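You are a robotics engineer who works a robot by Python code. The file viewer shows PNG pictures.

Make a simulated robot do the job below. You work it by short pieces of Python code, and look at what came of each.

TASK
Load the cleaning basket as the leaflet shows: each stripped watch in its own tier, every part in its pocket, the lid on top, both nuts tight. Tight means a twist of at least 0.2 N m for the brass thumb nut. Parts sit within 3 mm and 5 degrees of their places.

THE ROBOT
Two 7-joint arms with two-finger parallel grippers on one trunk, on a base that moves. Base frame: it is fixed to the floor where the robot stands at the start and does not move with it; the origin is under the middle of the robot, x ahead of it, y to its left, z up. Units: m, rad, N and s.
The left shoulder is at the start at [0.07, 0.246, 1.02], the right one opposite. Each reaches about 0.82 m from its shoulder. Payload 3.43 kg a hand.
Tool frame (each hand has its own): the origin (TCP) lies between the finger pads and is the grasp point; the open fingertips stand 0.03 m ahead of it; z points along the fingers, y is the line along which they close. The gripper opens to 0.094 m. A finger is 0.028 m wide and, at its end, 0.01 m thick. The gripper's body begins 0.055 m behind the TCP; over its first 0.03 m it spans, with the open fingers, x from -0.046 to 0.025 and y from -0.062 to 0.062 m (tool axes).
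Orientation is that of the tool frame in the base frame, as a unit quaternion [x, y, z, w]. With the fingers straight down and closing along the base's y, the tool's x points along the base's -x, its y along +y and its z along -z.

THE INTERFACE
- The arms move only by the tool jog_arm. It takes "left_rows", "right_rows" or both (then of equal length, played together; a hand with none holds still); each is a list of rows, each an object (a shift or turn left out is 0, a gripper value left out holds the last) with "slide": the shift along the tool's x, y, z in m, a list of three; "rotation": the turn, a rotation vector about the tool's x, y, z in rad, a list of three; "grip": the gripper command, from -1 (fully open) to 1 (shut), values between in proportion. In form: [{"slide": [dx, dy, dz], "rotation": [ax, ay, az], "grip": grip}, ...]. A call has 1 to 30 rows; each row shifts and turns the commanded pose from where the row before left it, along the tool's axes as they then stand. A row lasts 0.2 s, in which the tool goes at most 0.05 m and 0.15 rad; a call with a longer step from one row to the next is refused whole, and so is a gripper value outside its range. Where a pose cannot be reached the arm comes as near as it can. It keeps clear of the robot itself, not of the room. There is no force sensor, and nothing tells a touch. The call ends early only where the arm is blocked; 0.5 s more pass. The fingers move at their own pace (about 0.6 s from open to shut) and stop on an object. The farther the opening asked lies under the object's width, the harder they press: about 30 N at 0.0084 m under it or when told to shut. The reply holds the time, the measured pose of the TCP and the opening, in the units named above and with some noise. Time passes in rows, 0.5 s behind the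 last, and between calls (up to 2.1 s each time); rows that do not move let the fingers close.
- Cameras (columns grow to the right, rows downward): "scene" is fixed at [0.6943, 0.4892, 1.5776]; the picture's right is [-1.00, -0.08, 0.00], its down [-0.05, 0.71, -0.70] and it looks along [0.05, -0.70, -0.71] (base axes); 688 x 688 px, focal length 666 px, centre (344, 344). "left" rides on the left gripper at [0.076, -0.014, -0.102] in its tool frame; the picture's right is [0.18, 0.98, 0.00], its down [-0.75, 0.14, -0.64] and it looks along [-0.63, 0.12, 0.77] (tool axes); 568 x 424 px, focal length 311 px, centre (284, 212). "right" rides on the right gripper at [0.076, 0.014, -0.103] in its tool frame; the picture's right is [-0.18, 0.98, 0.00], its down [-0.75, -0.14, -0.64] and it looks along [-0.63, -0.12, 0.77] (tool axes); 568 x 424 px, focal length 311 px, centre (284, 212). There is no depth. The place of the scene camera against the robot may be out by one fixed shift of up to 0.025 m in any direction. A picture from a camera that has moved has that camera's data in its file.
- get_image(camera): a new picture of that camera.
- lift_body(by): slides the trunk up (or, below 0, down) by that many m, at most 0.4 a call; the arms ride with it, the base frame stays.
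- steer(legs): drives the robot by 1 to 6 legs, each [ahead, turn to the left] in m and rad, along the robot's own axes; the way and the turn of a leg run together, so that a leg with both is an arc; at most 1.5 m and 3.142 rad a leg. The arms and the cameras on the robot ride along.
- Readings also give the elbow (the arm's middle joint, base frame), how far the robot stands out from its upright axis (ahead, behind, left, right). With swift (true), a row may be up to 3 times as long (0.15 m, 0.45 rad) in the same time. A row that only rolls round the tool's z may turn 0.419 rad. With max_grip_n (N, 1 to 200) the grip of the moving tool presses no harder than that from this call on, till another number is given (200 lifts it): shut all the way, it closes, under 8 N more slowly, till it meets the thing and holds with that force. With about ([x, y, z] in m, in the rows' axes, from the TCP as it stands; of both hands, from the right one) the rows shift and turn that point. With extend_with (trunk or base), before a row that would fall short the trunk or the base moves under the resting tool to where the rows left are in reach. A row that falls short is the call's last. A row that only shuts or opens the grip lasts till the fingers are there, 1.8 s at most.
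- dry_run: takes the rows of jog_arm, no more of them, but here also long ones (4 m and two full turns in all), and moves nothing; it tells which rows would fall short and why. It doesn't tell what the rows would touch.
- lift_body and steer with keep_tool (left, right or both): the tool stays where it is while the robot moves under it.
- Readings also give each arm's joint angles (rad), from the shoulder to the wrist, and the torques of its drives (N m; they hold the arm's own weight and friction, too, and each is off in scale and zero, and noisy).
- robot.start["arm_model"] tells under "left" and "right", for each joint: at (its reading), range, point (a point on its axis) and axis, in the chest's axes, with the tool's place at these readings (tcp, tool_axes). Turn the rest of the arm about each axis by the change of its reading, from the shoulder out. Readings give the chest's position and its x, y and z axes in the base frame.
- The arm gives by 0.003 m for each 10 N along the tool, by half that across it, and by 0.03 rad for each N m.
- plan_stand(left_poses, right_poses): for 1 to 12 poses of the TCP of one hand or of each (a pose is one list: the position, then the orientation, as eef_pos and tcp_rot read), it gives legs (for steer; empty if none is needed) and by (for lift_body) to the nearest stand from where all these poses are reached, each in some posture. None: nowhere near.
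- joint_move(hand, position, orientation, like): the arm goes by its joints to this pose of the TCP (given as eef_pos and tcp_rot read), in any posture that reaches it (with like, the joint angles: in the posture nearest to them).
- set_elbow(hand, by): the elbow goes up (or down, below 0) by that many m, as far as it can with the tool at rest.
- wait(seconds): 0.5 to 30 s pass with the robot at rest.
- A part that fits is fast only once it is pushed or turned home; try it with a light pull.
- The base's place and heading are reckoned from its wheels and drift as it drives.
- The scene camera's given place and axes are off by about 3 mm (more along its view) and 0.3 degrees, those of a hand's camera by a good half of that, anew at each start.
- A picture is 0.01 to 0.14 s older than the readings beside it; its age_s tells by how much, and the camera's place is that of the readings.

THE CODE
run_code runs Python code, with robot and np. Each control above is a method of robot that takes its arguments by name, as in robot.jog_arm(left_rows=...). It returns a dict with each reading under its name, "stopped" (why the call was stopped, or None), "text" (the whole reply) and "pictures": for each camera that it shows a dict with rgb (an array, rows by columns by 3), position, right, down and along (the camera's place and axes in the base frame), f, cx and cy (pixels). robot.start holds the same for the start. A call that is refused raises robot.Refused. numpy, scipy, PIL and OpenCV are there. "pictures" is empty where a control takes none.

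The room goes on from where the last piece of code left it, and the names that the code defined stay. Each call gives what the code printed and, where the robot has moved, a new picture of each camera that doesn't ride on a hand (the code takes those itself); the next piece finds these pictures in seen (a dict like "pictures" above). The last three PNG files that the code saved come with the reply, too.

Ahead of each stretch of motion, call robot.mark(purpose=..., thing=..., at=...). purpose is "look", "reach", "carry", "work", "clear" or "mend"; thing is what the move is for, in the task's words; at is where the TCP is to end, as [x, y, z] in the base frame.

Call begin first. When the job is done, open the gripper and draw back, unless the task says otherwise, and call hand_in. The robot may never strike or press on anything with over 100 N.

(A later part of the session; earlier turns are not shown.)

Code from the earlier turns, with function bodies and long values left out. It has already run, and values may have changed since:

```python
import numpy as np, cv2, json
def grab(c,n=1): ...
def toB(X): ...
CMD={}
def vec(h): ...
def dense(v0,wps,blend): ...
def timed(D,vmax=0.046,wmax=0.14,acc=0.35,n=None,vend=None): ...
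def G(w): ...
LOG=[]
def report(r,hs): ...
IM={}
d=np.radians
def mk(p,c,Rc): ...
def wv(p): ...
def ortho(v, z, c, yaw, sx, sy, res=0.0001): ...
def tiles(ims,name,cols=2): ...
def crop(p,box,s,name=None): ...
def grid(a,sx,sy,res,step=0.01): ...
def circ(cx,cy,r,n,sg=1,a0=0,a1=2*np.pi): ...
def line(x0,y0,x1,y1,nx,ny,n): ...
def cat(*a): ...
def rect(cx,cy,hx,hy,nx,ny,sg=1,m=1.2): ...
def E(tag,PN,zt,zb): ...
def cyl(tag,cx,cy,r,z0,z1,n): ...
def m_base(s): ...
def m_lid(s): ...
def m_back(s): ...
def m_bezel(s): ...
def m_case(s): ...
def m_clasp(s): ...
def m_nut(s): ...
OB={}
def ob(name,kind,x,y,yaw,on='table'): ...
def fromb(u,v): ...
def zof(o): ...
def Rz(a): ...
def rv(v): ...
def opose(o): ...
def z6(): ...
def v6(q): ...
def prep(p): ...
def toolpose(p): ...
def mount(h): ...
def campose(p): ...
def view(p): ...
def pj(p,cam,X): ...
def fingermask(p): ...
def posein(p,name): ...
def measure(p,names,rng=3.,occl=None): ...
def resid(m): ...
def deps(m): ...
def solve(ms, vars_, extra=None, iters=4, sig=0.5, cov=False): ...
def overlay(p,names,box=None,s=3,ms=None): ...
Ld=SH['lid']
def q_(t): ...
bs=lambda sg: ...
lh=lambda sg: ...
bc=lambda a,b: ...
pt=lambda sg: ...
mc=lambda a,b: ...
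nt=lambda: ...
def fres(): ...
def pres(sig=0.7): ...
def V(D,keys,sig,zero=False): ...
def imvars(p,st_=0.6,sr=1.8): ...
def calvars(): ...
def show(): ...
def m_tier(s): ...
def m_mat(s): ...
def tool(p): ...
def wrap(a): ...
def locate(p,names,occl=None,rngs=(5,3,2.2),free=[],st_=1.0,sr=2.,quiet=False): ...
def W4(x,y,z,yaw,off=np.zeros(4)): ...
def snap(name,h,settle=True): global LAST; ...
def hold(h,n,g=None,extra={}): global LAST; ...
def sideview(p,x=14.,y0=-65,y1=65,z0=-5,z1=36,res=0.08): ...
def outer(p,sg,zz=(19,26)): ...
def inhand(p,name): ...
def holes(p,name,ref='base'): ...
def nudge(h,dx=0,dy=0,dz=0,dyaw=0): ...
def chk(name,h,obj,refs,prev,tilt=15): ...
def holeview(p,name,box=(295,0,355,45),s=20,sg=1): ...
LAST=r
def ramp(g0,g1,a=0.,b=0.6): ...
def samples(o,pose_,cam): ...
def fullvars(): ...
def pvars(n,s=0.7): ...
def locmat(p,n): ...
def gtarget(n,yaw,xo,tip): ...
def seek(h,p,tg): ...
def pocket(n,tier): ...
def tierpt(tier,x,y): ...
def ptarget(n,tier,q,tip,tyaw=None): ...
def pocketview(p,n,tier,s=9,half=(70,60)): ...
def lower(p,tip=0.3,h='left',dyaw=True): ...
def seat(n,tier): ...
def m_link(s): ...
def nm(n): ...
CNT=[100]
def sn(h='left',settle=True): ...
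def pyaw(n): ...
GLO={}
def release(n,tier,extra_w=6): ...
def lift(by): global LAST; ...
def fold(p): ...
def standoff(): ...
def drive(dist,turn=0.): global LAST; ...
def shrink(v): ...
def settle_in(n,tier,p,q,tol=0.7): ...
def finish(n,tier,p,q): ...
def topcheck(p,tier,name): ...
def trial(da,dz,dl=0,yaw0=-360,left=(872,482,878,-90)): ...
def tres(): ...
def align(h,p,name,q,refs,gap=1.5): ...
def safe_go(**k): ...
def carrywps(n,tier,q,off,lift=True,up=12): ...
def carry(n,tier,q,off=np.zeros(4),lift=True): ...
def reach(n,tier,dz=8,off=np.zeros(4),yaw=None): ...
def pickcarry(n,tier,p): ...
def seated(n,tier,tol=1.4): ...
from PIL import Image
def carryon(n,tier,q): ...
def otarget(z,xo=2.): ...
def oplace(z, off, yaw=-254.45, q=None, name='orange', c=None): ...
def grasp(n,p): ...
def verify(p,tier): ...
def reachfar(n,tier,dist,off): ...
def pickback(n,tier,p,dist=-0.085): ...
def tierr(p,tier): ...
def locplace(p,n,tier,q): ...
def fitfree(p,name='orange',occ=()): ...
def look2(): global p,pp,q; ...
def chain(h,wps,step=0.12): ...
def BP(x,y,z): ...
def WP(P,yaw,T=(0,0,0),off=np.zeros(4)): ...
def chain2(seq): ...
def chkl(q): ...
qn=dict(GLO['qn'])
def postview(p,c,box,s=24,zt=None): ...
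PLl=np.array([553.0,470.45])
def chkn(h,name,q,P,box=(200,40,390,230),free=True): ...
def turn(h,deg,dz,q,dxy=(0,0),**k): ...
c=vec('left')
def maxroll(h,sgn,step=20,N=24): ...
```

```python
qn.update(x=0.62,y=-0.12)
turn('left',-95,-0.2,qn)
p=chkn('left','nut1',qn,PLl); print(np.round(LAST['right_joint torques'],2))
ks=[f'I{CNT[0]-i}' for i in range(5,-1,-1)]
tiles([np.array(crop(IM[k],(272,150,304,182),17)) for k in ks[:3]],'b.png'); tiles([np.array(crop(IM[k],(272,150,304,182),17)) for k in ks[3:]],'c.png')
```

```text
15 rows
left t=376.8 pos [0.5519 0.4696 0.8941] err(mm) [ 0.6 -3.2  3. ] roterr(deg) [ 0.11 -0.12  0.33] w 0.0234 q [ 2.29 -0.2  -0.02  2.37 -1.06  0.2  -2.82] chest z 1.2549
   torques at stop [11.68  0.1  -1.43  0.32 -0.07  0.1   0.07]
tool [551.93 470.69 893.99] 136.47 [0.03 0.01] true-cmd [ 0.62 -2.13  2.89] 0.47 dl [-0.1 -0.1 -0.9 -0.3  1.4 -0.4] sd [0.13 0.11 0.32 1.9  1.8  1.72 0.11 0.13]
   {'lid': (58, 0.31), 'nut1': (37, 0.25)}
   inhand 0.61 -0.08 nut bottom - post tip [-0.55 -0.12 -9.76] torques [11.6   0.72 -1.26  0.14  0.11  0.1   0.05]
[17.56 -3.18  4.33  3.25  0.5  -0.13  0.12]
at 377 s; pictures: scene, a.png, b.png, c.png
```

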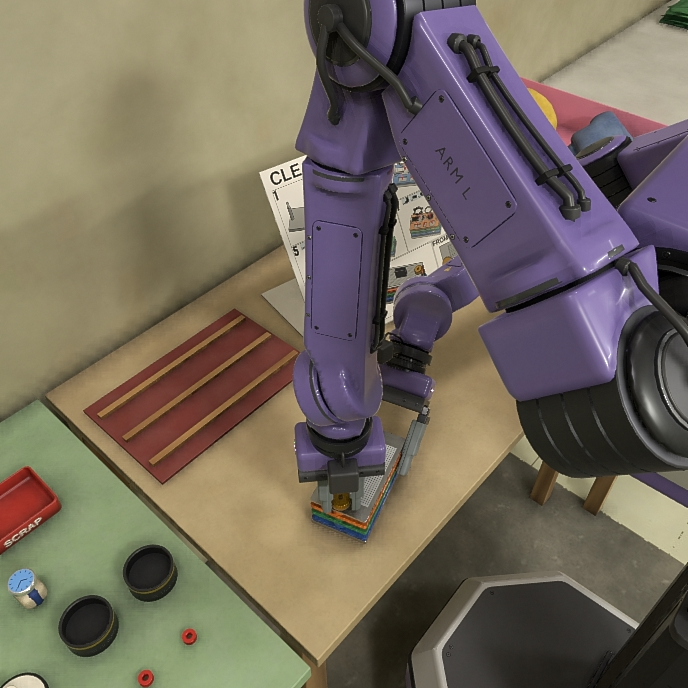

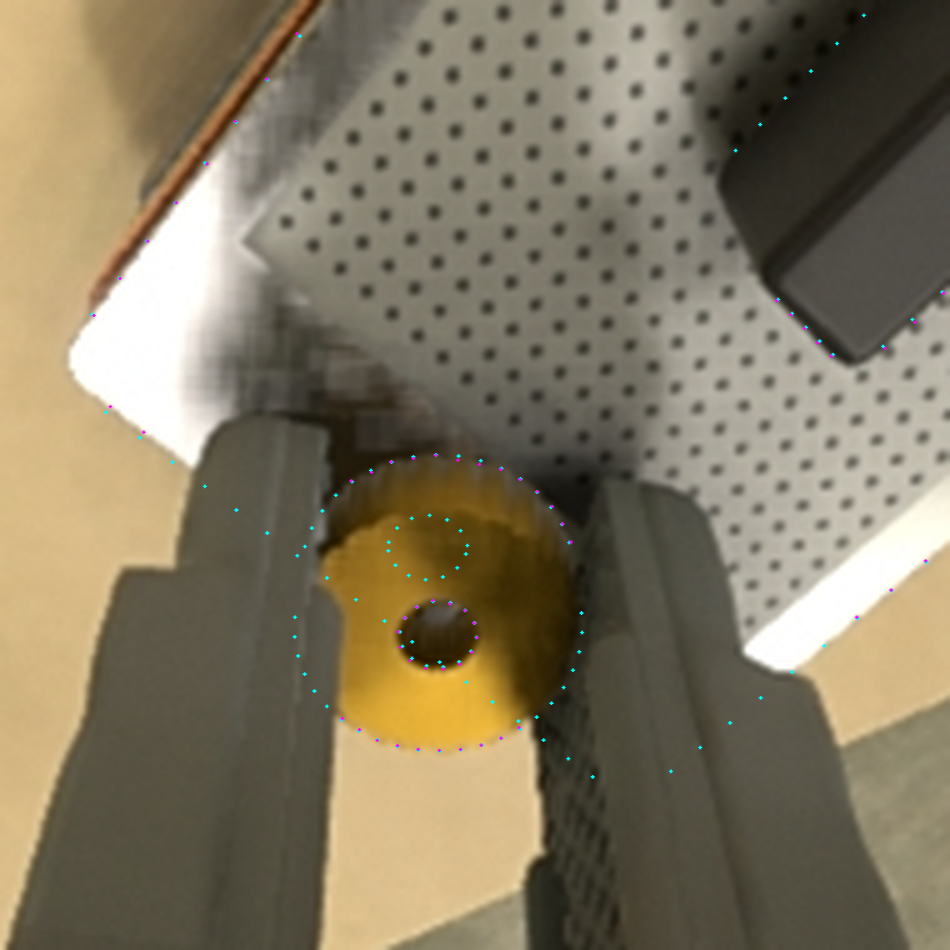

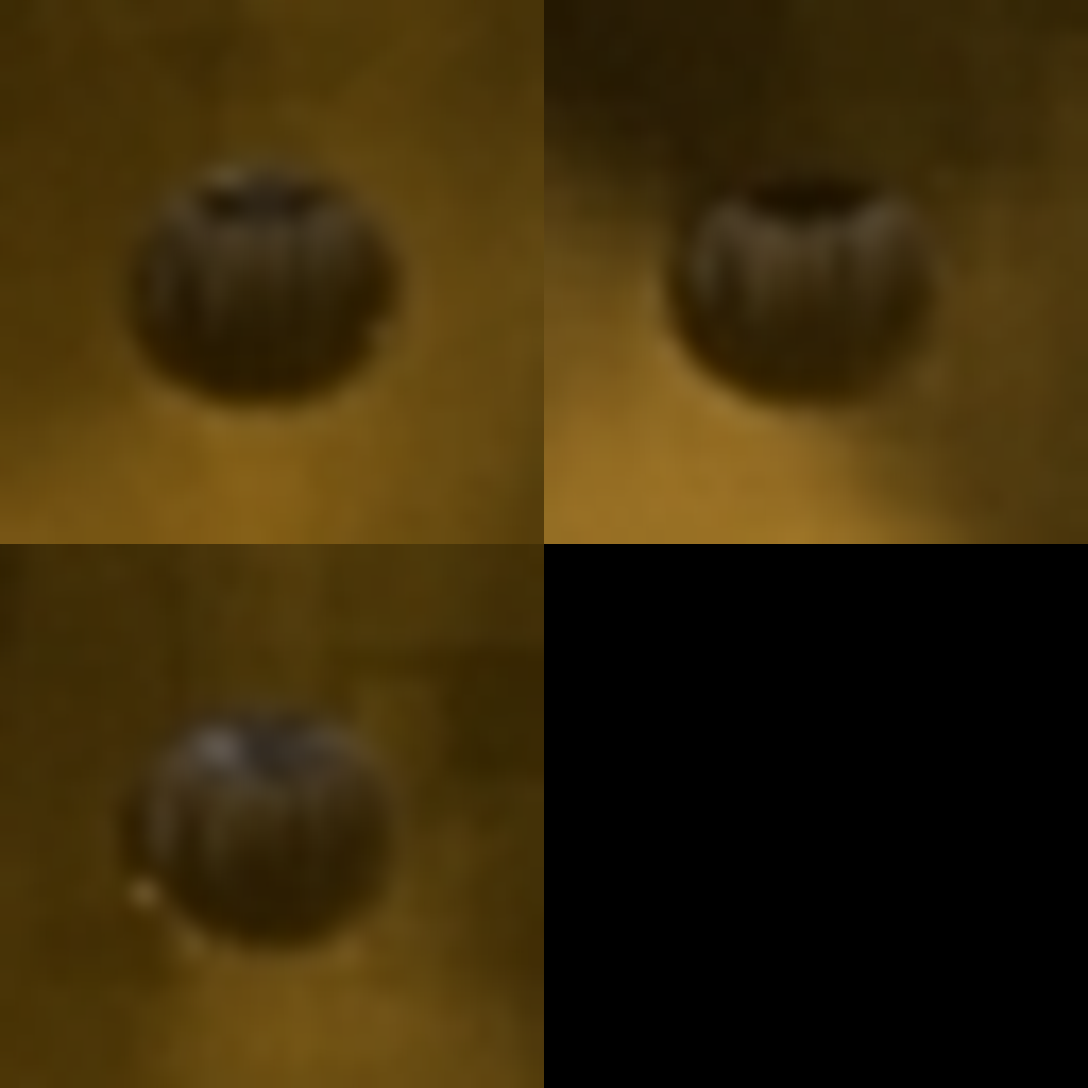

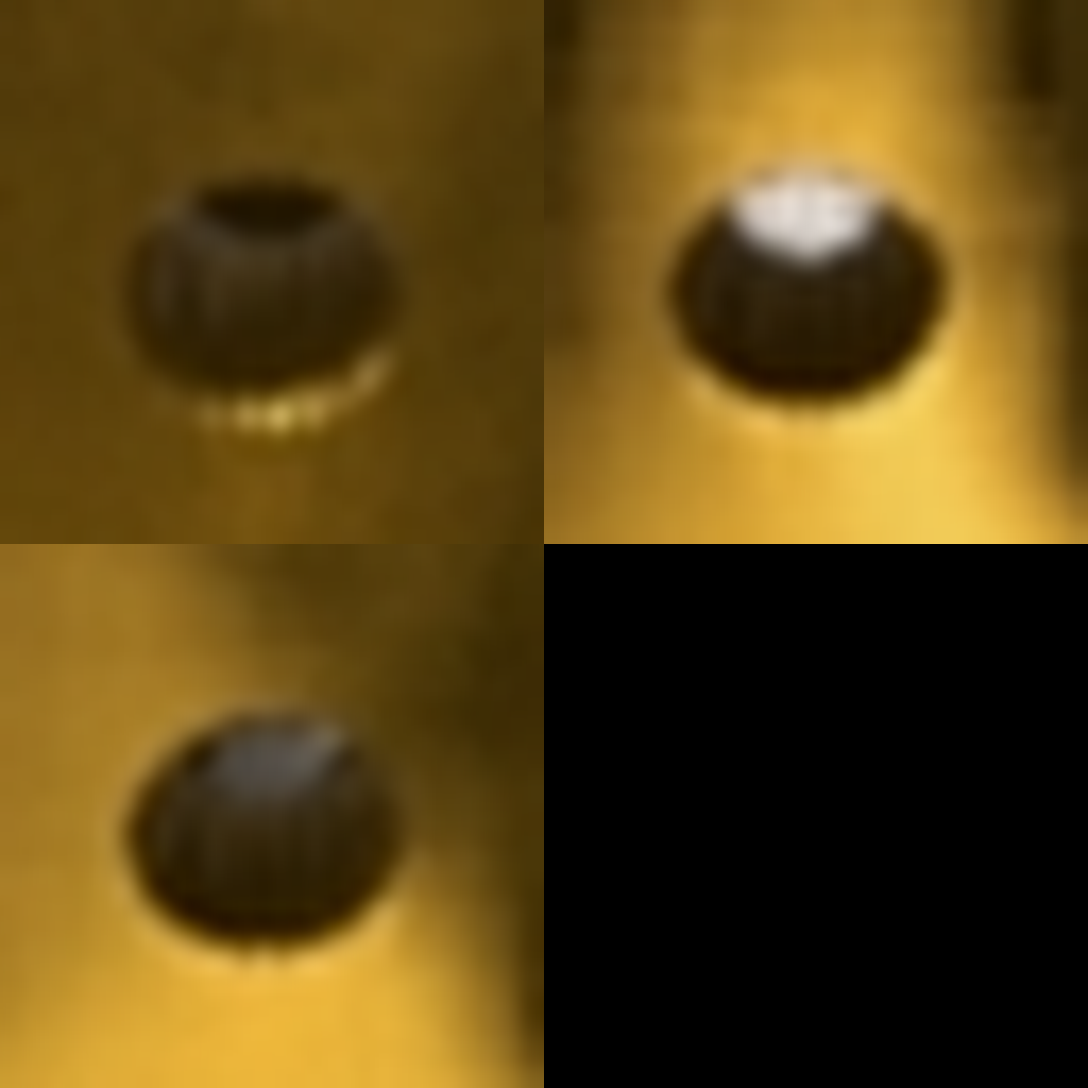

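```python
def rollback(h,deg,w=0.036):
    global LAST
    hold(h,1,G(w))
    c=vec(h); K=timed(dense(c,[[c[0],c[1],c[2],c[3]+d(deg)]],0),wmax=0.32)
    rows=[dict(rotation=[0,0,float(-(K[i+1,3]-K[i,3]))]) for i in range(len(K)-1)]
    r=robot.dry_run(**{h+'_rows':rows}); assert 'every row' in r['text'],r['text']
    r=robot.jog_arm(**{h+'_rows':rows}); LAST=r
    if r['stopped'] or 'short' in r['text']: print(r['text']); raise RuntimeError
    CMD[h]['yaw']=K[-1,3]; LOG.append((r,{k:vec(k) for k in CMD})); print(len(rows),'rows'); report(r,[h])
maxroll('left',1,20,24)
rollback('left',370)
p=sn(); OB['nut1'].update(x=PLl[0],y=PLl[1],on='stack',dz=59.0)
locate(p,['lid','nut1'],occl=['lid','nut1'],free=V(OB['nut1'],'xy',0.4)+V(OB['nut1'],['dz'],1.),st_=1.5,rngs=(7,4,2.2)); print(OB['nut1'],inhand(p,'nut1'))
Image.fromarray(overlay(p,['lid','nut1'],(200,40,390,230),5,p['ms'])).save('a.png')
```

```text
every row is in reach
left t=377.8 pos [0.5521 0.4697 0.8939] err(mm) [ 0.8 -3.2  2.8] roterr(deg) [ 0.11 -0.12 -0.24] w 0.0366 q [ 2.29 -0.2  -0.03  2.37 -1.07  0.2  -2.82] chest z 1.2549
23 rows
left t=382.8 pos [0.5518 0.4698 0.8968] err(mm) [ 0.4 -3.   5.7] roterr(deg) [ 0.11  0.23 -0.02] w 0.0366 q [2.14 0.81 0.3  2.37 1.   0.85 0.64] chest z 1.2555
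tool [551.52 470.36 893.97] 146.19 [-0.36  0.11] true-cmd [ 0.21 -2.46  2.87] 0.19 dl [-0.8 -0.3 -2.8  0.4  1.6  0.4] sd [0.14 0.1  0.3  1.84 1.83 1.73 0.27 0.18 0.49]
   {'lid': (60, 0.34), 'nut1': (54, 0.28)}
{'kind': 'nut', 'x': 552.6768238892957, 'y': 470.22367442290636, 'yaw': 0.0, 'on': 'stack', 'dz': 58.77698936957296} {'x': np.float64(1.2496294380284703), 'y': np.float64(-0.5962315451815142), 'z': np.float64(34.75384176094141), 'yaw': 33.80997372163724, 'rx': 0.0, 'ry': 0.0}
at 383 s; pictures: scene, a.png
```

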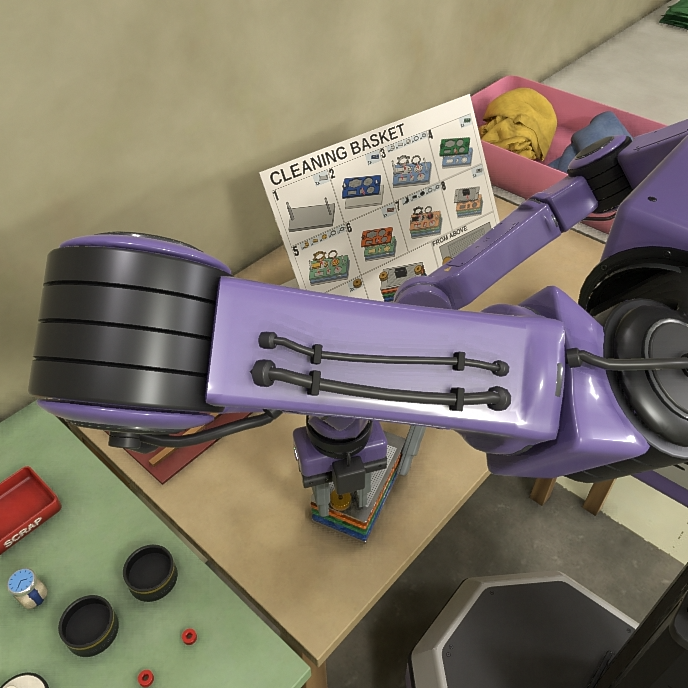

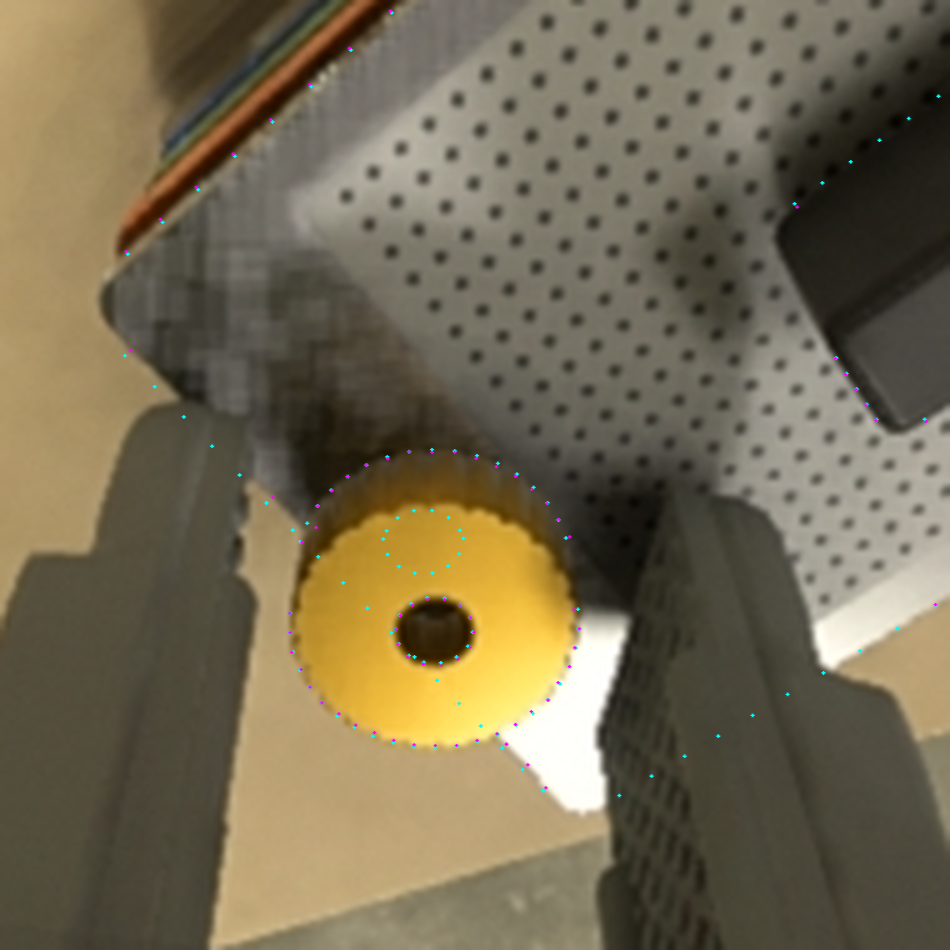

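```python
qn.update(x=1.1,y=-0.5,z=34.9)
hold('left',1,1.,dict(max_grip_n=20))
for i in range(4):
    r=turn('left',-90,-0.2,qn)
    if abs(r['left_joint torques'][6])>0.16: break
p=chkn('left','nut1',dict(qn,y=0),PLl); print(np.round(LAST['right_joint torques'],2))
```

```text
left t=384.2 pos [0.552  0.4702 0.8962] err(mm) [ 0.7 -2.6  5.1] roterr(deg) [0.11 0.23 0.05] w 0.0244 q [2.15 0.81 0.3  2.37 1.   0.85 0.64] chest z 1.2555
14 rows
left t=387.3 pos [0.5526 0.4707 0.8942] err(mm) [-0.1 -3.1  3.3] roterr(deg) [-0.08  0.08  0.18] w 0.0236 q [ 2.26  0.37  0.12  2.37  1.14  0.4  -0.55] chest z 1.2533
   torques at stop [11.59 -2.22  0.65  0.15  0.13  0.4  -0.05]
14 rows
left t=390.4 pos [0.5545 0.4709 0.895 ] err(mm) [ 0.8 -1.5  4.3] roterr(deg) [-0.12  0.11  0.24] w 0.0236 q [ 2.29  0.04  0.03  2.36  0.56  0.1  -1.21] chest z 1.2533
   torques at stop [13.84 -1.   -0.35 -1.51 -0.06  0.35  0.01]
14 rows
left t=393.6 pos [0.5529 0.4696 0.8953] err(mm) [ 0.6 -1.8  4.8] roterr(deg) [0.32 0.17 0.29] w 0.0236 q [ 2.29 -0.06  0.02  2.37 -0.27  0.09 -1.89] chest z 1.2532
   torques at stop [13.22  0.    1.13 -0.67 -0.04  0.1   0.08]
14 rows
left t=396.6 pos [0.5517 0.4705 0.8957] err(mm) [ 0.4 -2.3  5.4] roterr(deg) [ 0.12 -0.11  0.46] w 0.0236 q [ 2.28 -0.18 -0.02  2.37 -0.98  0.19 -2.72] chest z 1.2531
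   torques at stop [12.08  0.84 -0.16  0.84 -0.15 -0.04  0.  ]
tool [551.92 470.99 893.95] 146.52 [0.07 0.1 ] true-cmd [ 0.6  -1.82  3.65] 0.52 dl [ 0.1 -0.4 -1.6 -0.   0.9  0. ] sd [0.15 0.15 0.35 1.87 1.8  1.74 0.11 0.12]
   {'lid': (62, 0.2), 'nut1': (35, 0.19)}
   inhand 1.32 -0.12 nut bottom - post tip [ 0.13 -0.03 -9.58] torques [11.4   1.47 -0.45  0.18 -0.1   0.11  0.07]
[18.   -2.05  4.57  2.75  0.41 -0.23  0.06]
at 397 s; pictures: scene, a.png
```

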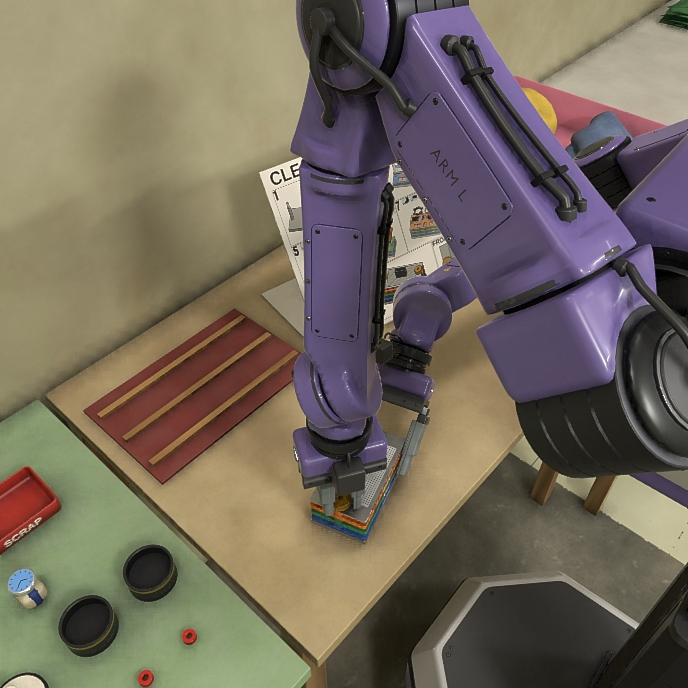

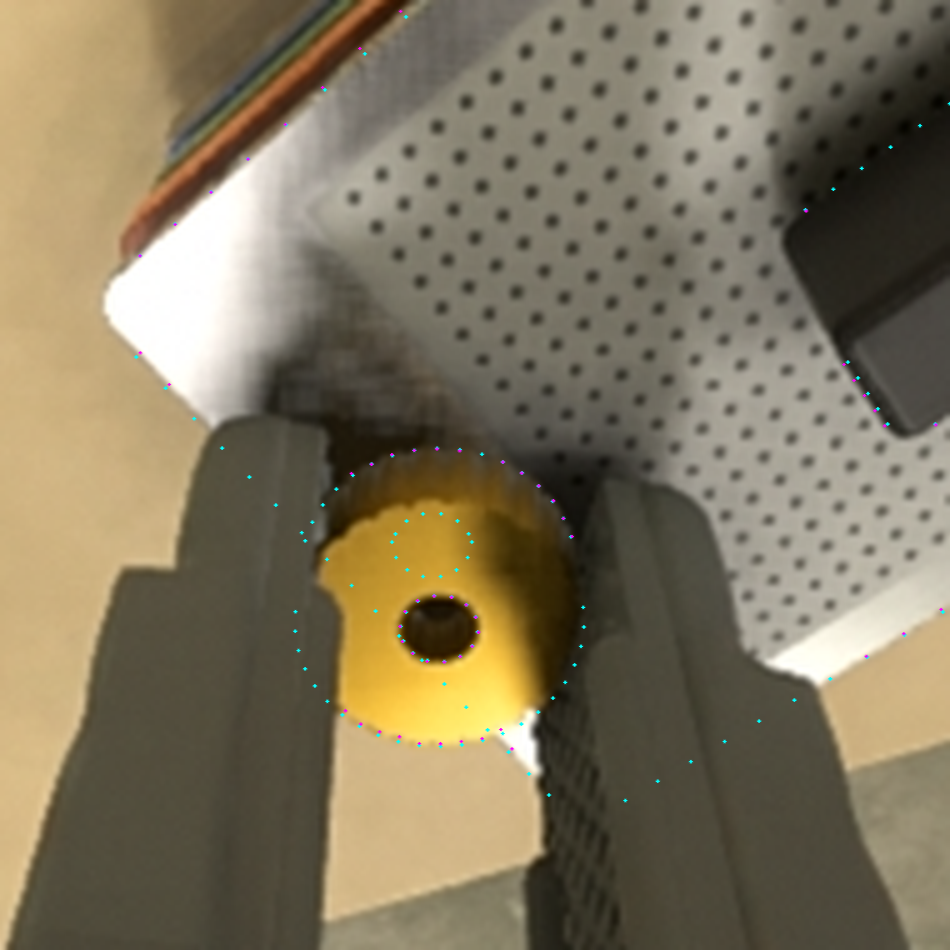

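```python
pa,pb=IM[f'I{CNT[0]-1}'],IM[f'I{CNT[0]}']
from PIL import ImageEnhance
def gam(im,g=0.6): a=np.array(im).astype(float)/255; return (a**g*255).astype(np.uint8)
tiles([gam(crop(pa,(252,124,322,196),12)),gam(crop(pb,(252,124,322,196),12))],'a.png')
ps=grab('scene'); crop(ps,(305,475,385,550),12,'b.png')
for k in range(9,-1,-1):
    pk=IM[f'I{CNT[0]-k}']; print(k,round(np.degrees(pk['cmd'][3])),(pk['cmd'][2]*1000).round(1),(pk['t0'][0]).round(1), round(pk['w'],4))
```

```text
9 296 898.2 [553.3 468.6 901.8] 0.0247
8 296 895.2 [553.7 470.2 898.7] 0.0247
7 296 892.7 [553.6 469.7 897.2] 0.0234
6 206 892.2 [552.7 469.2 897. ] 0.0234
5 81 891.9 [554.  470.4 897.1] 0.0234
4 -29 891.5 [553.4 470.9 895.3] 0.0234
3 -129 891.3 [552.9 470.2 895.5] 0.0234
2 -224 891.1 [552.1 470.2 894.9] 0.0234
1 146 891.1 [552.4 470.  896.8] 0.0366
0 -214 890.3 [551.9 470.8 895.6] 0.0236
at 397 s; pictures: a.png, b.png
```

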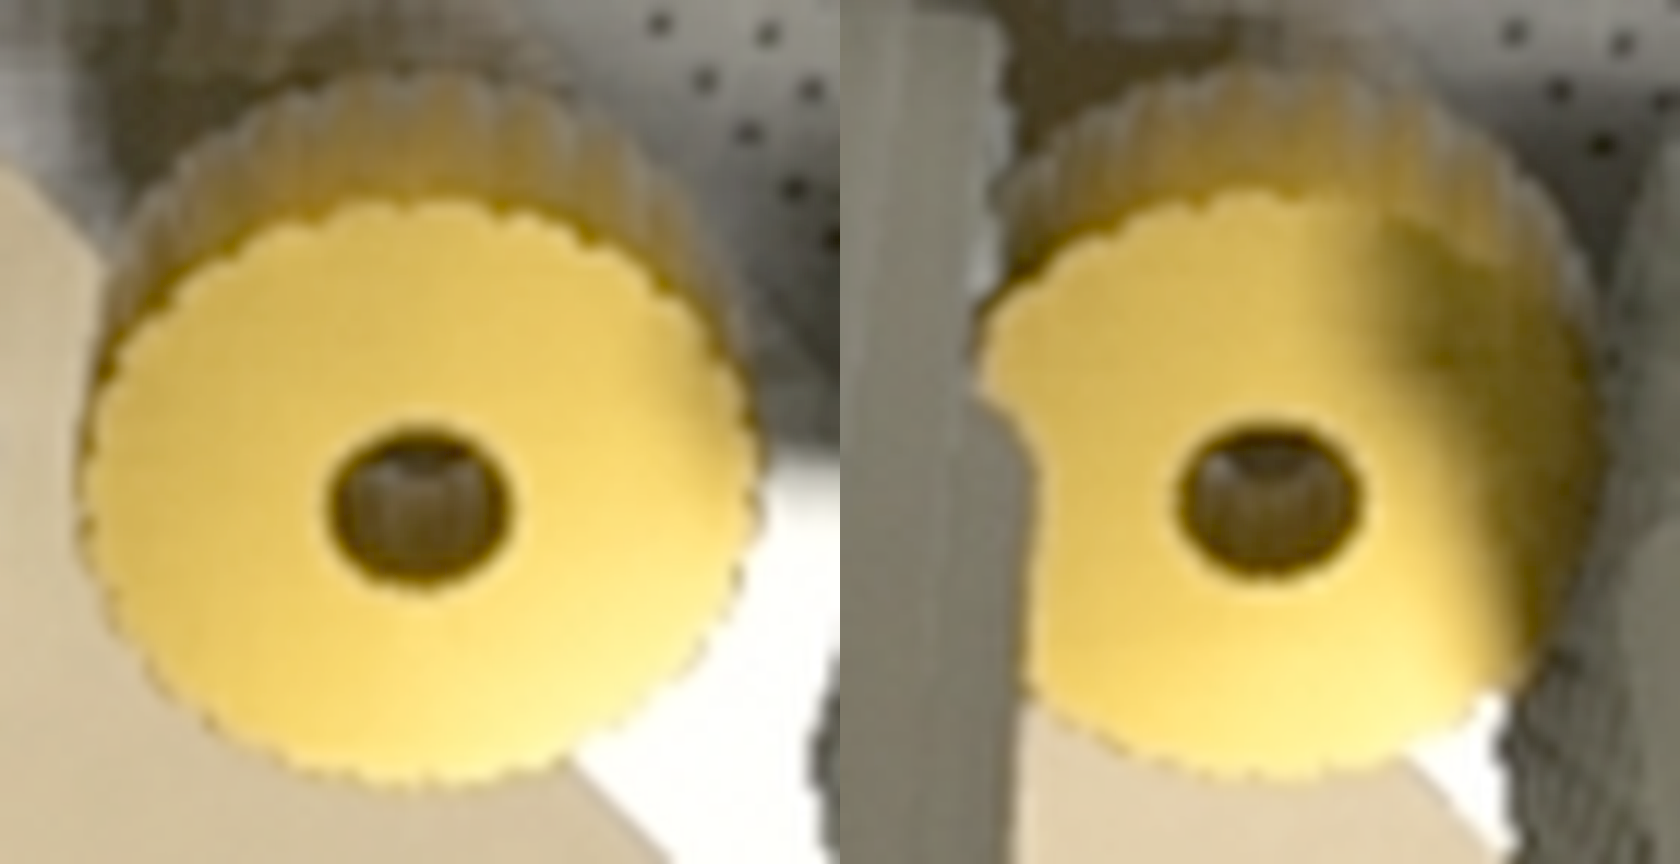

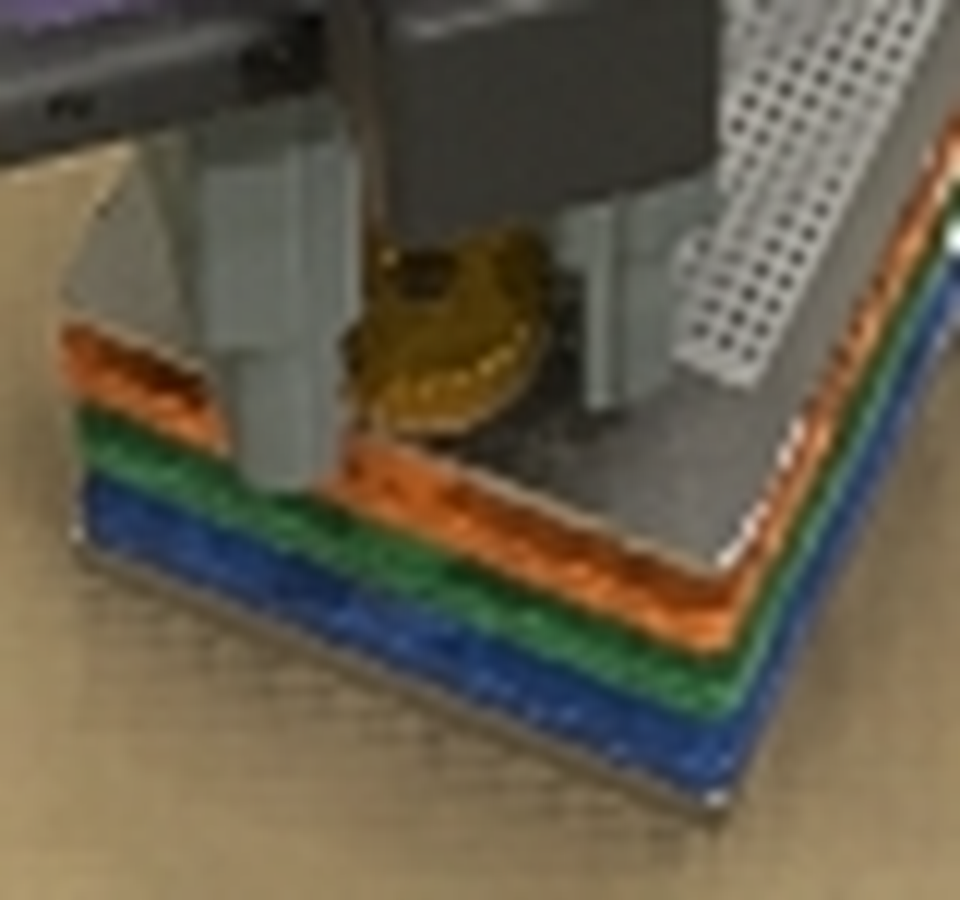

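```python
def nutz(pk,name,xy,dz0=59.,show=False):
    pp=dict(pk); pp['dl']=dict(pk['dl']); pp.pop('held',None); OB[name].update(x=xy[0],y=xy[1],on='stack',dz=dz0)
    locate(pp,['lid',name],occl=['lid',name],free=V(OB[name],'xy',0.02)+V(OB[name],['dz'],3.),st_=1.5,rngs=(4,3,2.2),quiet=True)
    print(round(np.degrees(pk['cmd'][3])),'nut dz',round(OB[name]['dz'],2),'gap to lid',round(OB[name]['dz']-OB['lid']['dz']-Ld['t'],2),{m['n']:(len(m['idx']),round(float(np.median(np.abs(resid(m)))),2)) for m in pp['ms']}); return pp
for k in range(7,-1,-1): pp=nutz(IM[f'I{CNT[0]-k}'],'nut1',(553.1,470.6))
```

```text
296 nut dz 60.1 gap to lid 2.52 {'lid': (33, 0.11), 'nut1': (36, 0.4)}
206 nut dz 60.86 gap to lid 3.28 {'lid': (94, 0.38), 'nut1': (33, 0.36)}
81 nut dz 59.5 gap to lid 1.92 {'lid': (50, 0.32), 'nut1': (34, 0.35)}
-29 nut dz 60.93 gap to lid 3.35 {'lid': (60, 0.24), 'nut1': (33, 0.57)}
-129 nut dz 60.7 gap to lid 3.13 {'lid': (60, 0.2), 'nut1': (34, 0.2)}
-224 nut dz 59.68 gap to lid 2.11 {'lid': (60, 0.28), 'nut1': (36, 0.31)}
146 nut dz 59.42 gap to lid 1.84 {'lid': (59, 0.21), 'nut1': (54, 0.24)}
-214 nut dz 58.48 gap to lid 0.9 {'lid': (62, 0.2), 'nut1': (36, 0.26)}
at 397 s; pictures: none, as the robot has not moved
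```

```python
rollback('left',360)
p=sn(settle=False); locate(p,['lid'],occl=['lid','nut1'],st_=1.5,rngs=(7,4,2.2),quiet=True); pp=nutz(p,'nut1',(553.1,470.6)); qi=inhand(pp,'nut1'); print(qi)
qn.update(x=float(qi['x']),y=float(qi['y']),z=float(qi['z']))
hold('left',1,1.,dict(max_grip_n=20))
PH=[sn(settle=False)]
for i in range(4):
    r=turn('left',-90,-0.1,qn); PH.append(sn(settle=False))
    if abs(r['left_joint torques'][6])>0.16: break
p=chkn('left','nut1',dict(qn,y=0),PLl); print(np.round(LAST['right_joint torques'],2))
tiles([gam(crop(k,(252,124,322,170),11)) for k in PH[:4]],'b.png')
```

```text
left t=397.7 pos [0.5512 0.4699 0.8957] err(mm) [-0.1 -2.9  5.4] roterr(deg) [ 0.12 -0.11  0.4 ] w 0.0365 q [ 2.29 -0.18 -0.02  2.38 -0.98  0.19 -2.72] chest z 1.2536
23 rows
left t=402.7 pos [0.5519 0.4695 0.8962] err(mm) [ 0.5 -3.3  5.9] roterr(deg) [0.23 0.12 0.4 ] w 0.0365 q [2.15 0.78 0.29 2.37 1.01 0.83 0.66] chest z 1.2534
146 nut dz 58.18 gap to lid 0.6 {'lid': (61, 0.35), 'nut1': (53, 0.27)}
{'x': np.float64(1.1789014877153308), 'y': np.float64(-1.4076431263324813), 'z': np.float64(35.90480699474543), 'yaw': 33.50777002857474, 'rx': 0.0, 'ry': 0.0}
left t=403.9 pos [0.5532 0.4713 0.8957] err(mm) [ 1.9 -1.5  5.4] roterr(deg) [0.23 0.12 0.4 ] w 0.0233 q [2.15 0.78 0.29 2.37 1.01 0.83 0.66] chest z 1.2534
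14 rows
left t=407.3 pos [0.5538 0.4707 0.8956] err(mm) [ 1.2 -4.3  5.4] roterr(deg) [-0.16 -0.    0.18] w 0.0233 q [ 2.26  0.35  0.11  2.37  1.12  0.38 -0.52] chest z 1.2542
   torques at stop [11.43 -2.07  0.39  0.36  0.05  0.8   0.06]
14 rows
left t=410.5 pos [0.5533 0.4715 0.8949] err(mm) [-1.6 -2.4  4.8] roterr(deg) [-0.    0.11  0.3 ] w 0.0233 q [ 2.28  0.04  0.03  2.36  0.53  0.1  -1.18] chest z 1.2543
   torques at stop [12.9  -0.75 -0.91 -1.24 -0.1   0.62 -0.04]
14 rows
left t=413.9 pos [0.5529 0.4713 0.8946] err(mm) [-0.7 -0.2  4.6] roterr(deg) [0.32 0.01 0.51] w 0.0233 q [ 2.28 -0.06  0.01  2.37 -0.29  0.1  -1.86] chest z 1.2541
   torques at stop [13.25 -0.41  1.39 -0.81 -0.1   0.63  0.03]
14 rows
left t=416.9 pos [0.5528 0.4714 0.8952] err(mm) [ 1.5 -1.4  5.3] roterr(deg) [ 0.23 -0.11  0.56] w 0.0233 q [ 2.28 -0.18 -0.02  2.37 -0.98  0.18 -2.72] chest z 1.2545
   torques at stop [12.43  0.3   0.53  0.24 -0.15  0.58  0.05]
tool [552.56 471.36 894.37] 146.68 [0.12 0.24] true-cmd [ 1.25 -1.46  4.47] 0.68 dl [-0.1 -0.9 -1.8 -0.   1.   0.3] sd [0.14 0.13 0.29 1.83 1.8  1.68 0.11 0.12]
   {'lid': (61, 0.25), 'nut1': (35, 0.27)}
   inhand 1.19 -0.15 nut bottom - post tip [  0.71   0.53 -10.17] torques [12.18  0.75  0.44  0.34 -0.08  0.64 -0.04]
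[17.53 -2.34  4.51  2.94  0.45 -0.2   0.06]
at 417 s; pictures: scene, a.png, b.png
```

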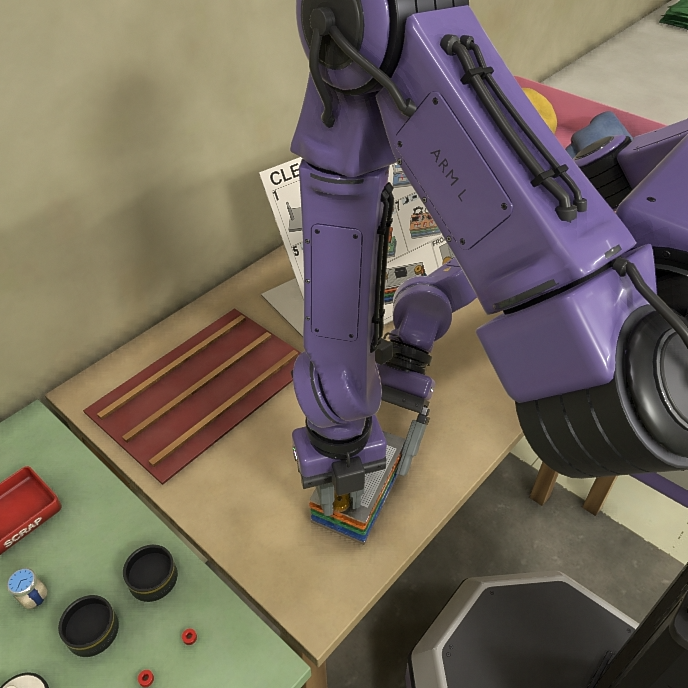

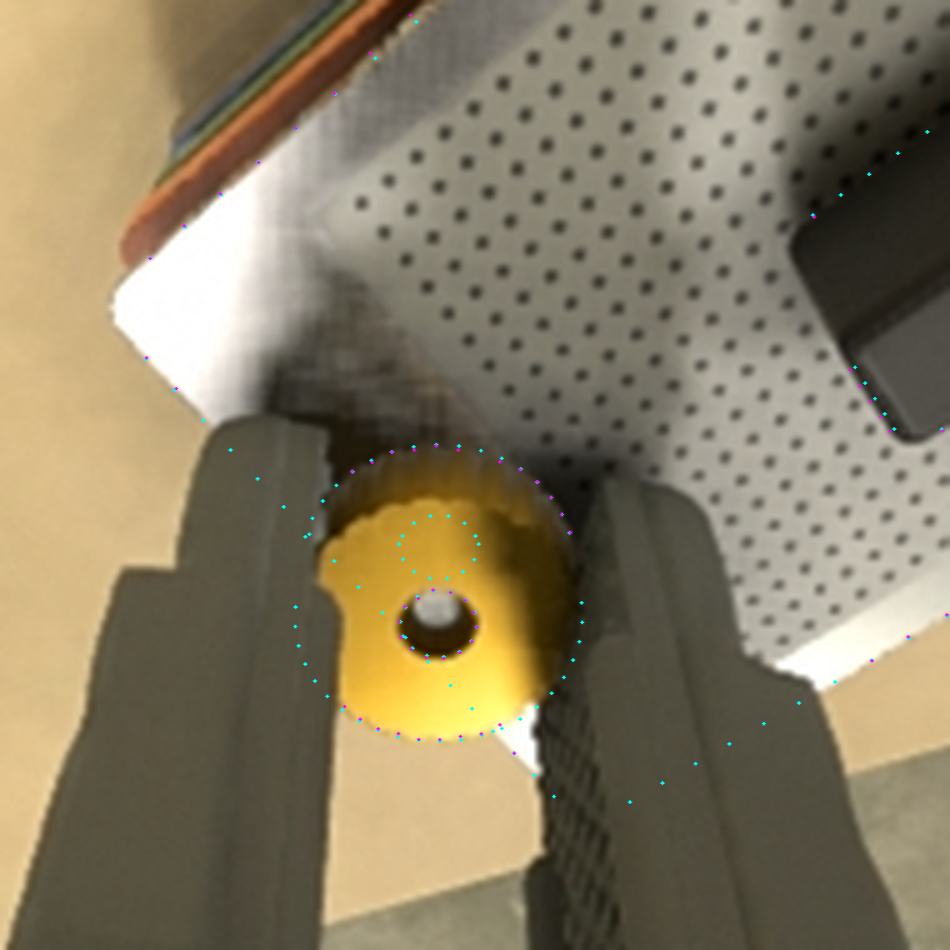

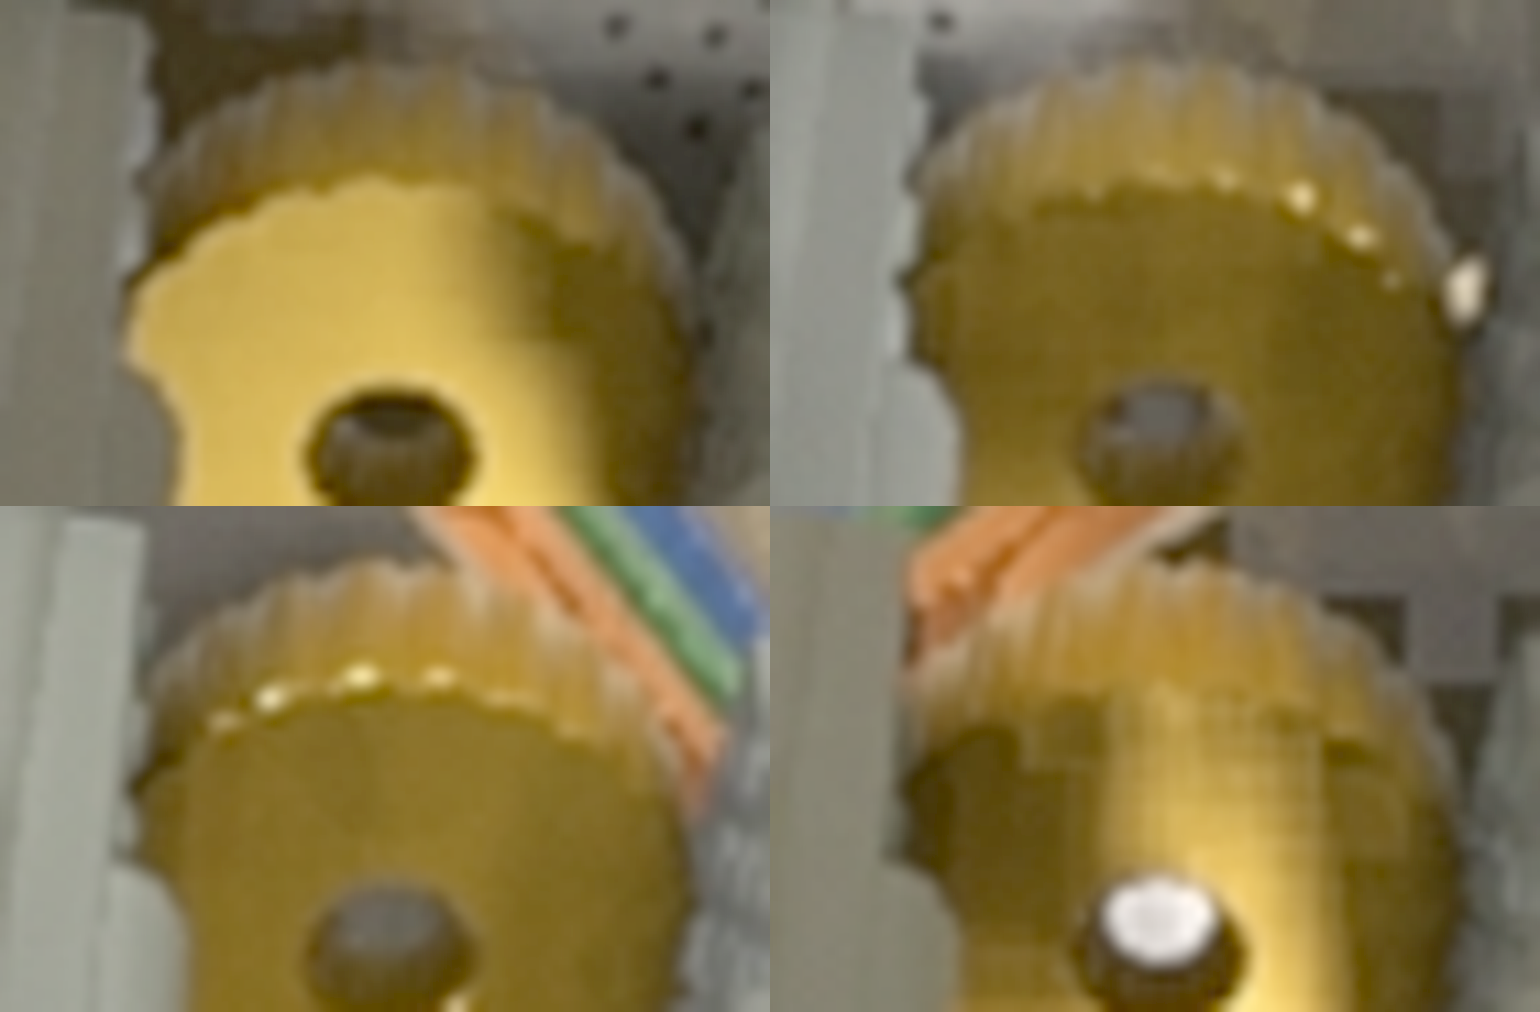

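```python
for k in (PH[0],p): pp=nutz(k,'nut1',(553.1,470.6))
tiles([gam(crop(k,(272,148,304,180),20)) for k in (PH[0],p)],'a.png')
ps=grab('scene'); crop(ps,(305,475,385,550),12,'b.png')
pr_=sn('right',False); tiles([np.array(crop(GLO['ph'],(170,120,400,250),3)),np.array(crop(pr_,(170,120,400,250),3))],'c.png')
```

```text
146 nut dz 58.69 gap to lid 1.11 {'lid': (61, 0.26), 'nut1': (37, 0.22)}
-214 nut dz 56.74 gap to lid -0.83 {'lid': (62, 0.32), 'nut1': (36, 0.25)}
at 417 s; pictures: a.png, b.png, c.png
```

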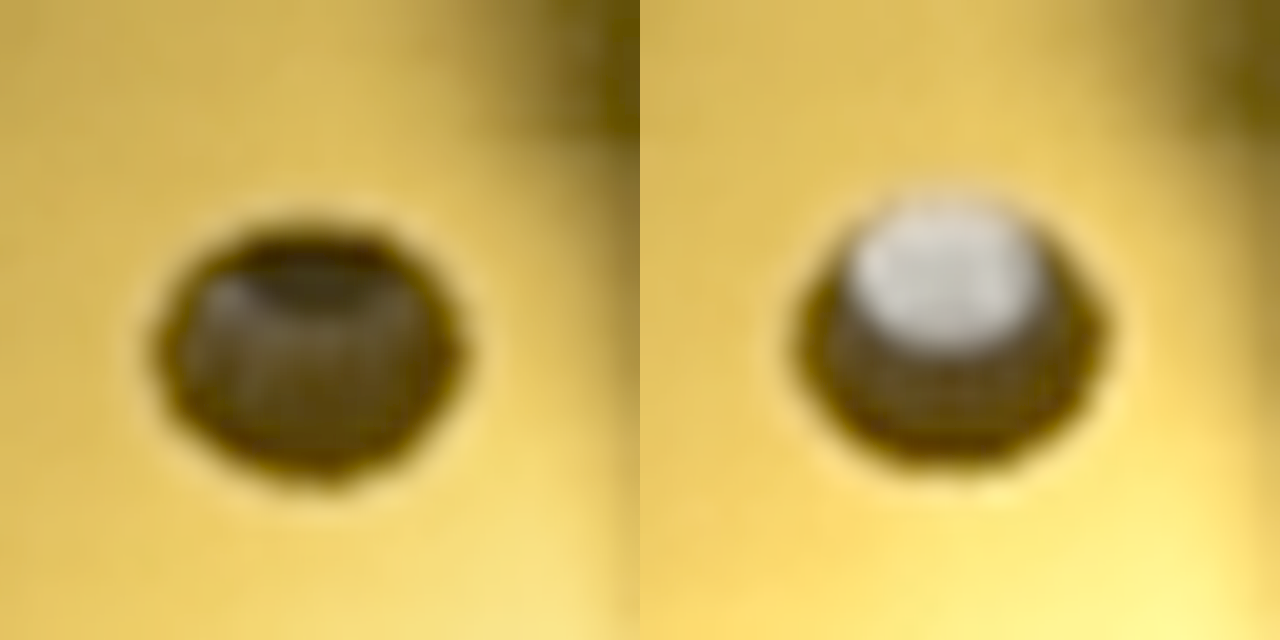

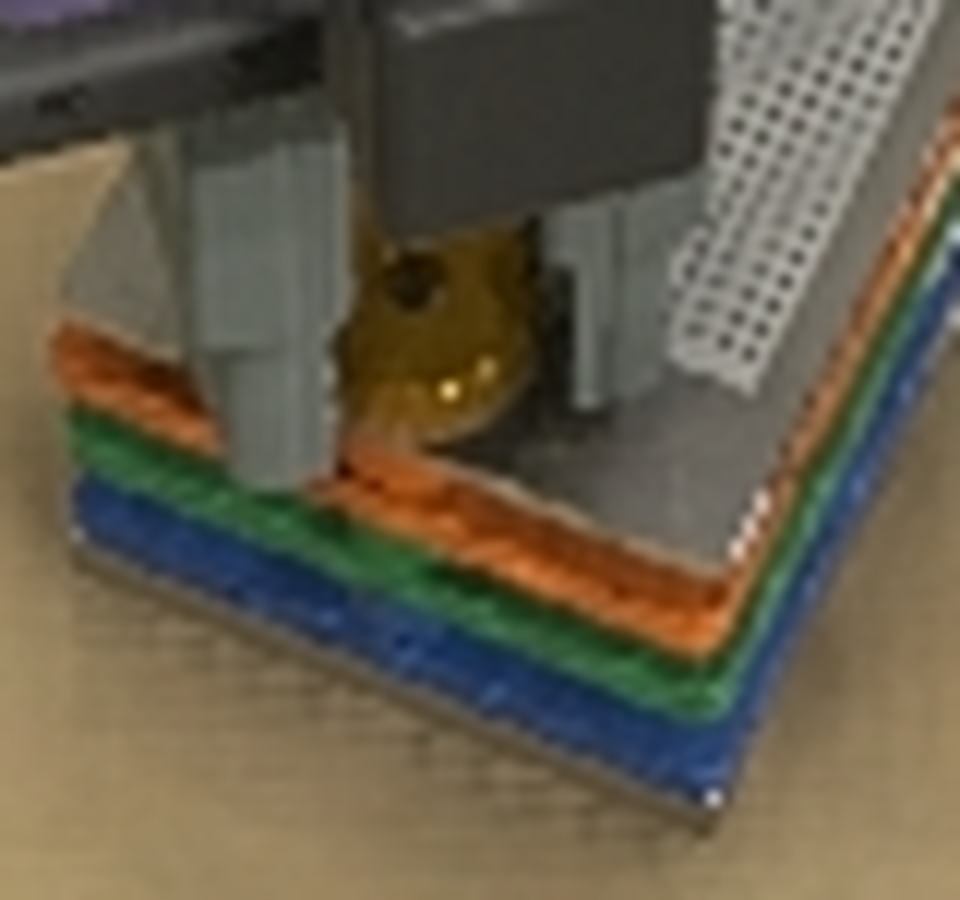

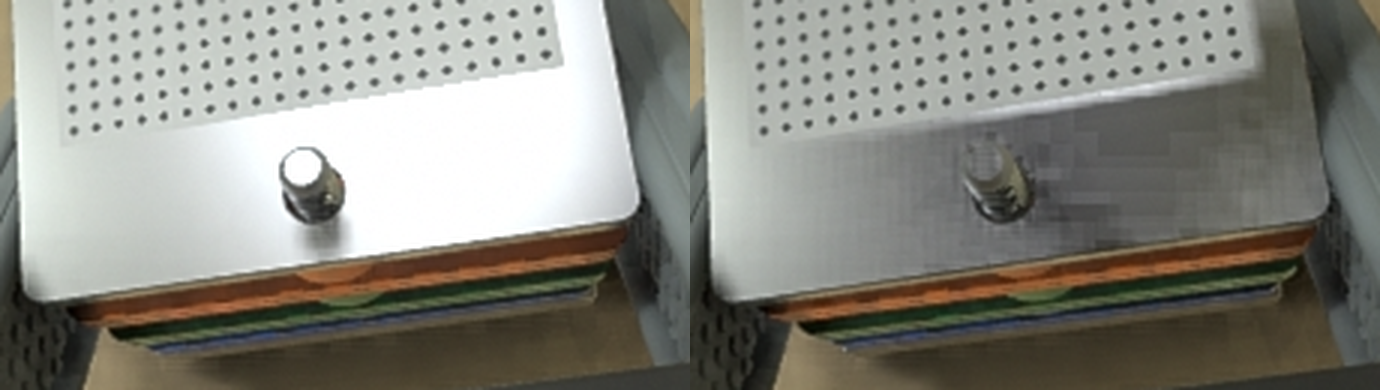

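```python
rollback('left',340)
p=sn(settle=False); locate(p,['lid'],occl=['lid','nut1'],st_=1.5,rngs=(7,4,2.2),quiet=True); pp=nutz(p,'nut1',(553.1,470.6),57.5); qi=inhand(pp,'nut1'); print(qi)
qn.update(x=float(qi['x'])*.8,y=float(qi['y'])*.6,z=float(qi['z']))
hold('left',1,1.,dict(max_grip_n=20))
PH=[sn(settle=False)]; print(np.round(LAST['left_joint torques'],2))
for i in range(2):
    r=turn('left',-70,-0.35,qn); PH.append(sn(settle=False))
    if abs(r['left_joint torques'][6])>0.16: break
p=chkn('left','nut1',dict(qn,y=0),PLl); print(np.round(LAST['right_joint torques'],2))
tiles([gam(crop(k,(252,124,322,180),11)) for k in PH[:4]],'b.png')
```

```text
left t=418.0 pos [0.5533 0.469  0.8974] err(mm) [ 2.  -3.9  7.5] roterr(deg) [0.11 0.   0.3 ] w 0.0366 q [ 2.29 -0.18 -0.01  2.37 -0.98  0.17 -2.72] chest z 1.2546
22 rows
left t=422.8 pos [0.5513 0.4692 0.8969] err(mm) [-0.  -3.6  7. ] roterr(deg) [0.36 0.06 0.43] w 0.0366 q [2.18 0.7  0.25 2.37 1.03 0.75 0.39] chest z 1.2551
126 nut dz 55.96 gap to lid -1.62 {'lid': (52, 0.36), 'nut1': (54, 0.24)}
{'x': np.float64(-0.0029822561711639367), 'y': np.float64(-2.5013790570188035), 'z': np.float64(38.299690667263185), 'yaw': 53.43256199200396, 'rx': 0.0, 'ry': 0.0}
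left t=423.8 pos [0.553  0.4705 0.8959] err(mm) [ 1.6 -2.3  6. ] roterr(deg) [0.15 0.21 0.59] w 0.025 q [2.18 0.71 0.25 2.37 1.04 0.75 0.38] chest z 1.2551
[ 9.49 -2.97  4.16  1.47  0.31 -0.06  0.05]
12 rows
left t=426.5 pos [0.5525 0.4708 0.8956] err(mm) [ 1.2 -3.7  6. ] roterr(deg) [-0.41  0.24  0.29] w 0.025 q [ 2.26  0.35  0.11  2.37  1.12  0.38 -0.52] chest z 1.2549
   torques at stop [12.54 -1.55  0.71  0.24  0.06  0.7  -0.02]
12 rows
left t=429.2 pos [0.5526 0.4714 0.8954] err(mm) [-0.3 -3.8  6.2] roterr(deg) [-0.16  0.2   0.24] w 0.025 q [ 2.28  0.07  0.04  2.37  0.69  0.12 -1.02] chest z 1.2551
   torques at stop [13.53 -1.14 -0.51 -0.94 -0.09  0.44 -0.02]
tool [554.29 471.96 894.3 ] -13.8 [-0.37 -0.25] true-cmd [ 1.4 -3.2  5.1] 0.2 dl [ 1.4 -0.4 -1.2 -1.3 -0.3 -0.5] sd [0.15 0.16 0.27 1.65 1.93 1.37 0.12 0.15]
   {'lid': (94, 0.34), 'nut1': (38, 0.29)}
   inhand -0.37 -0.02 nut bottom - post tip [  1.39   1.23 -12.63] torques [13.07 -1.19 -0.86 -1.03 -0.04  0.41 -0.04]
[17.57 -2.52  4.24  3.07  0.42 -0.06 -0.01]
at 430 s; pictures: scene, a.png, b.png
```

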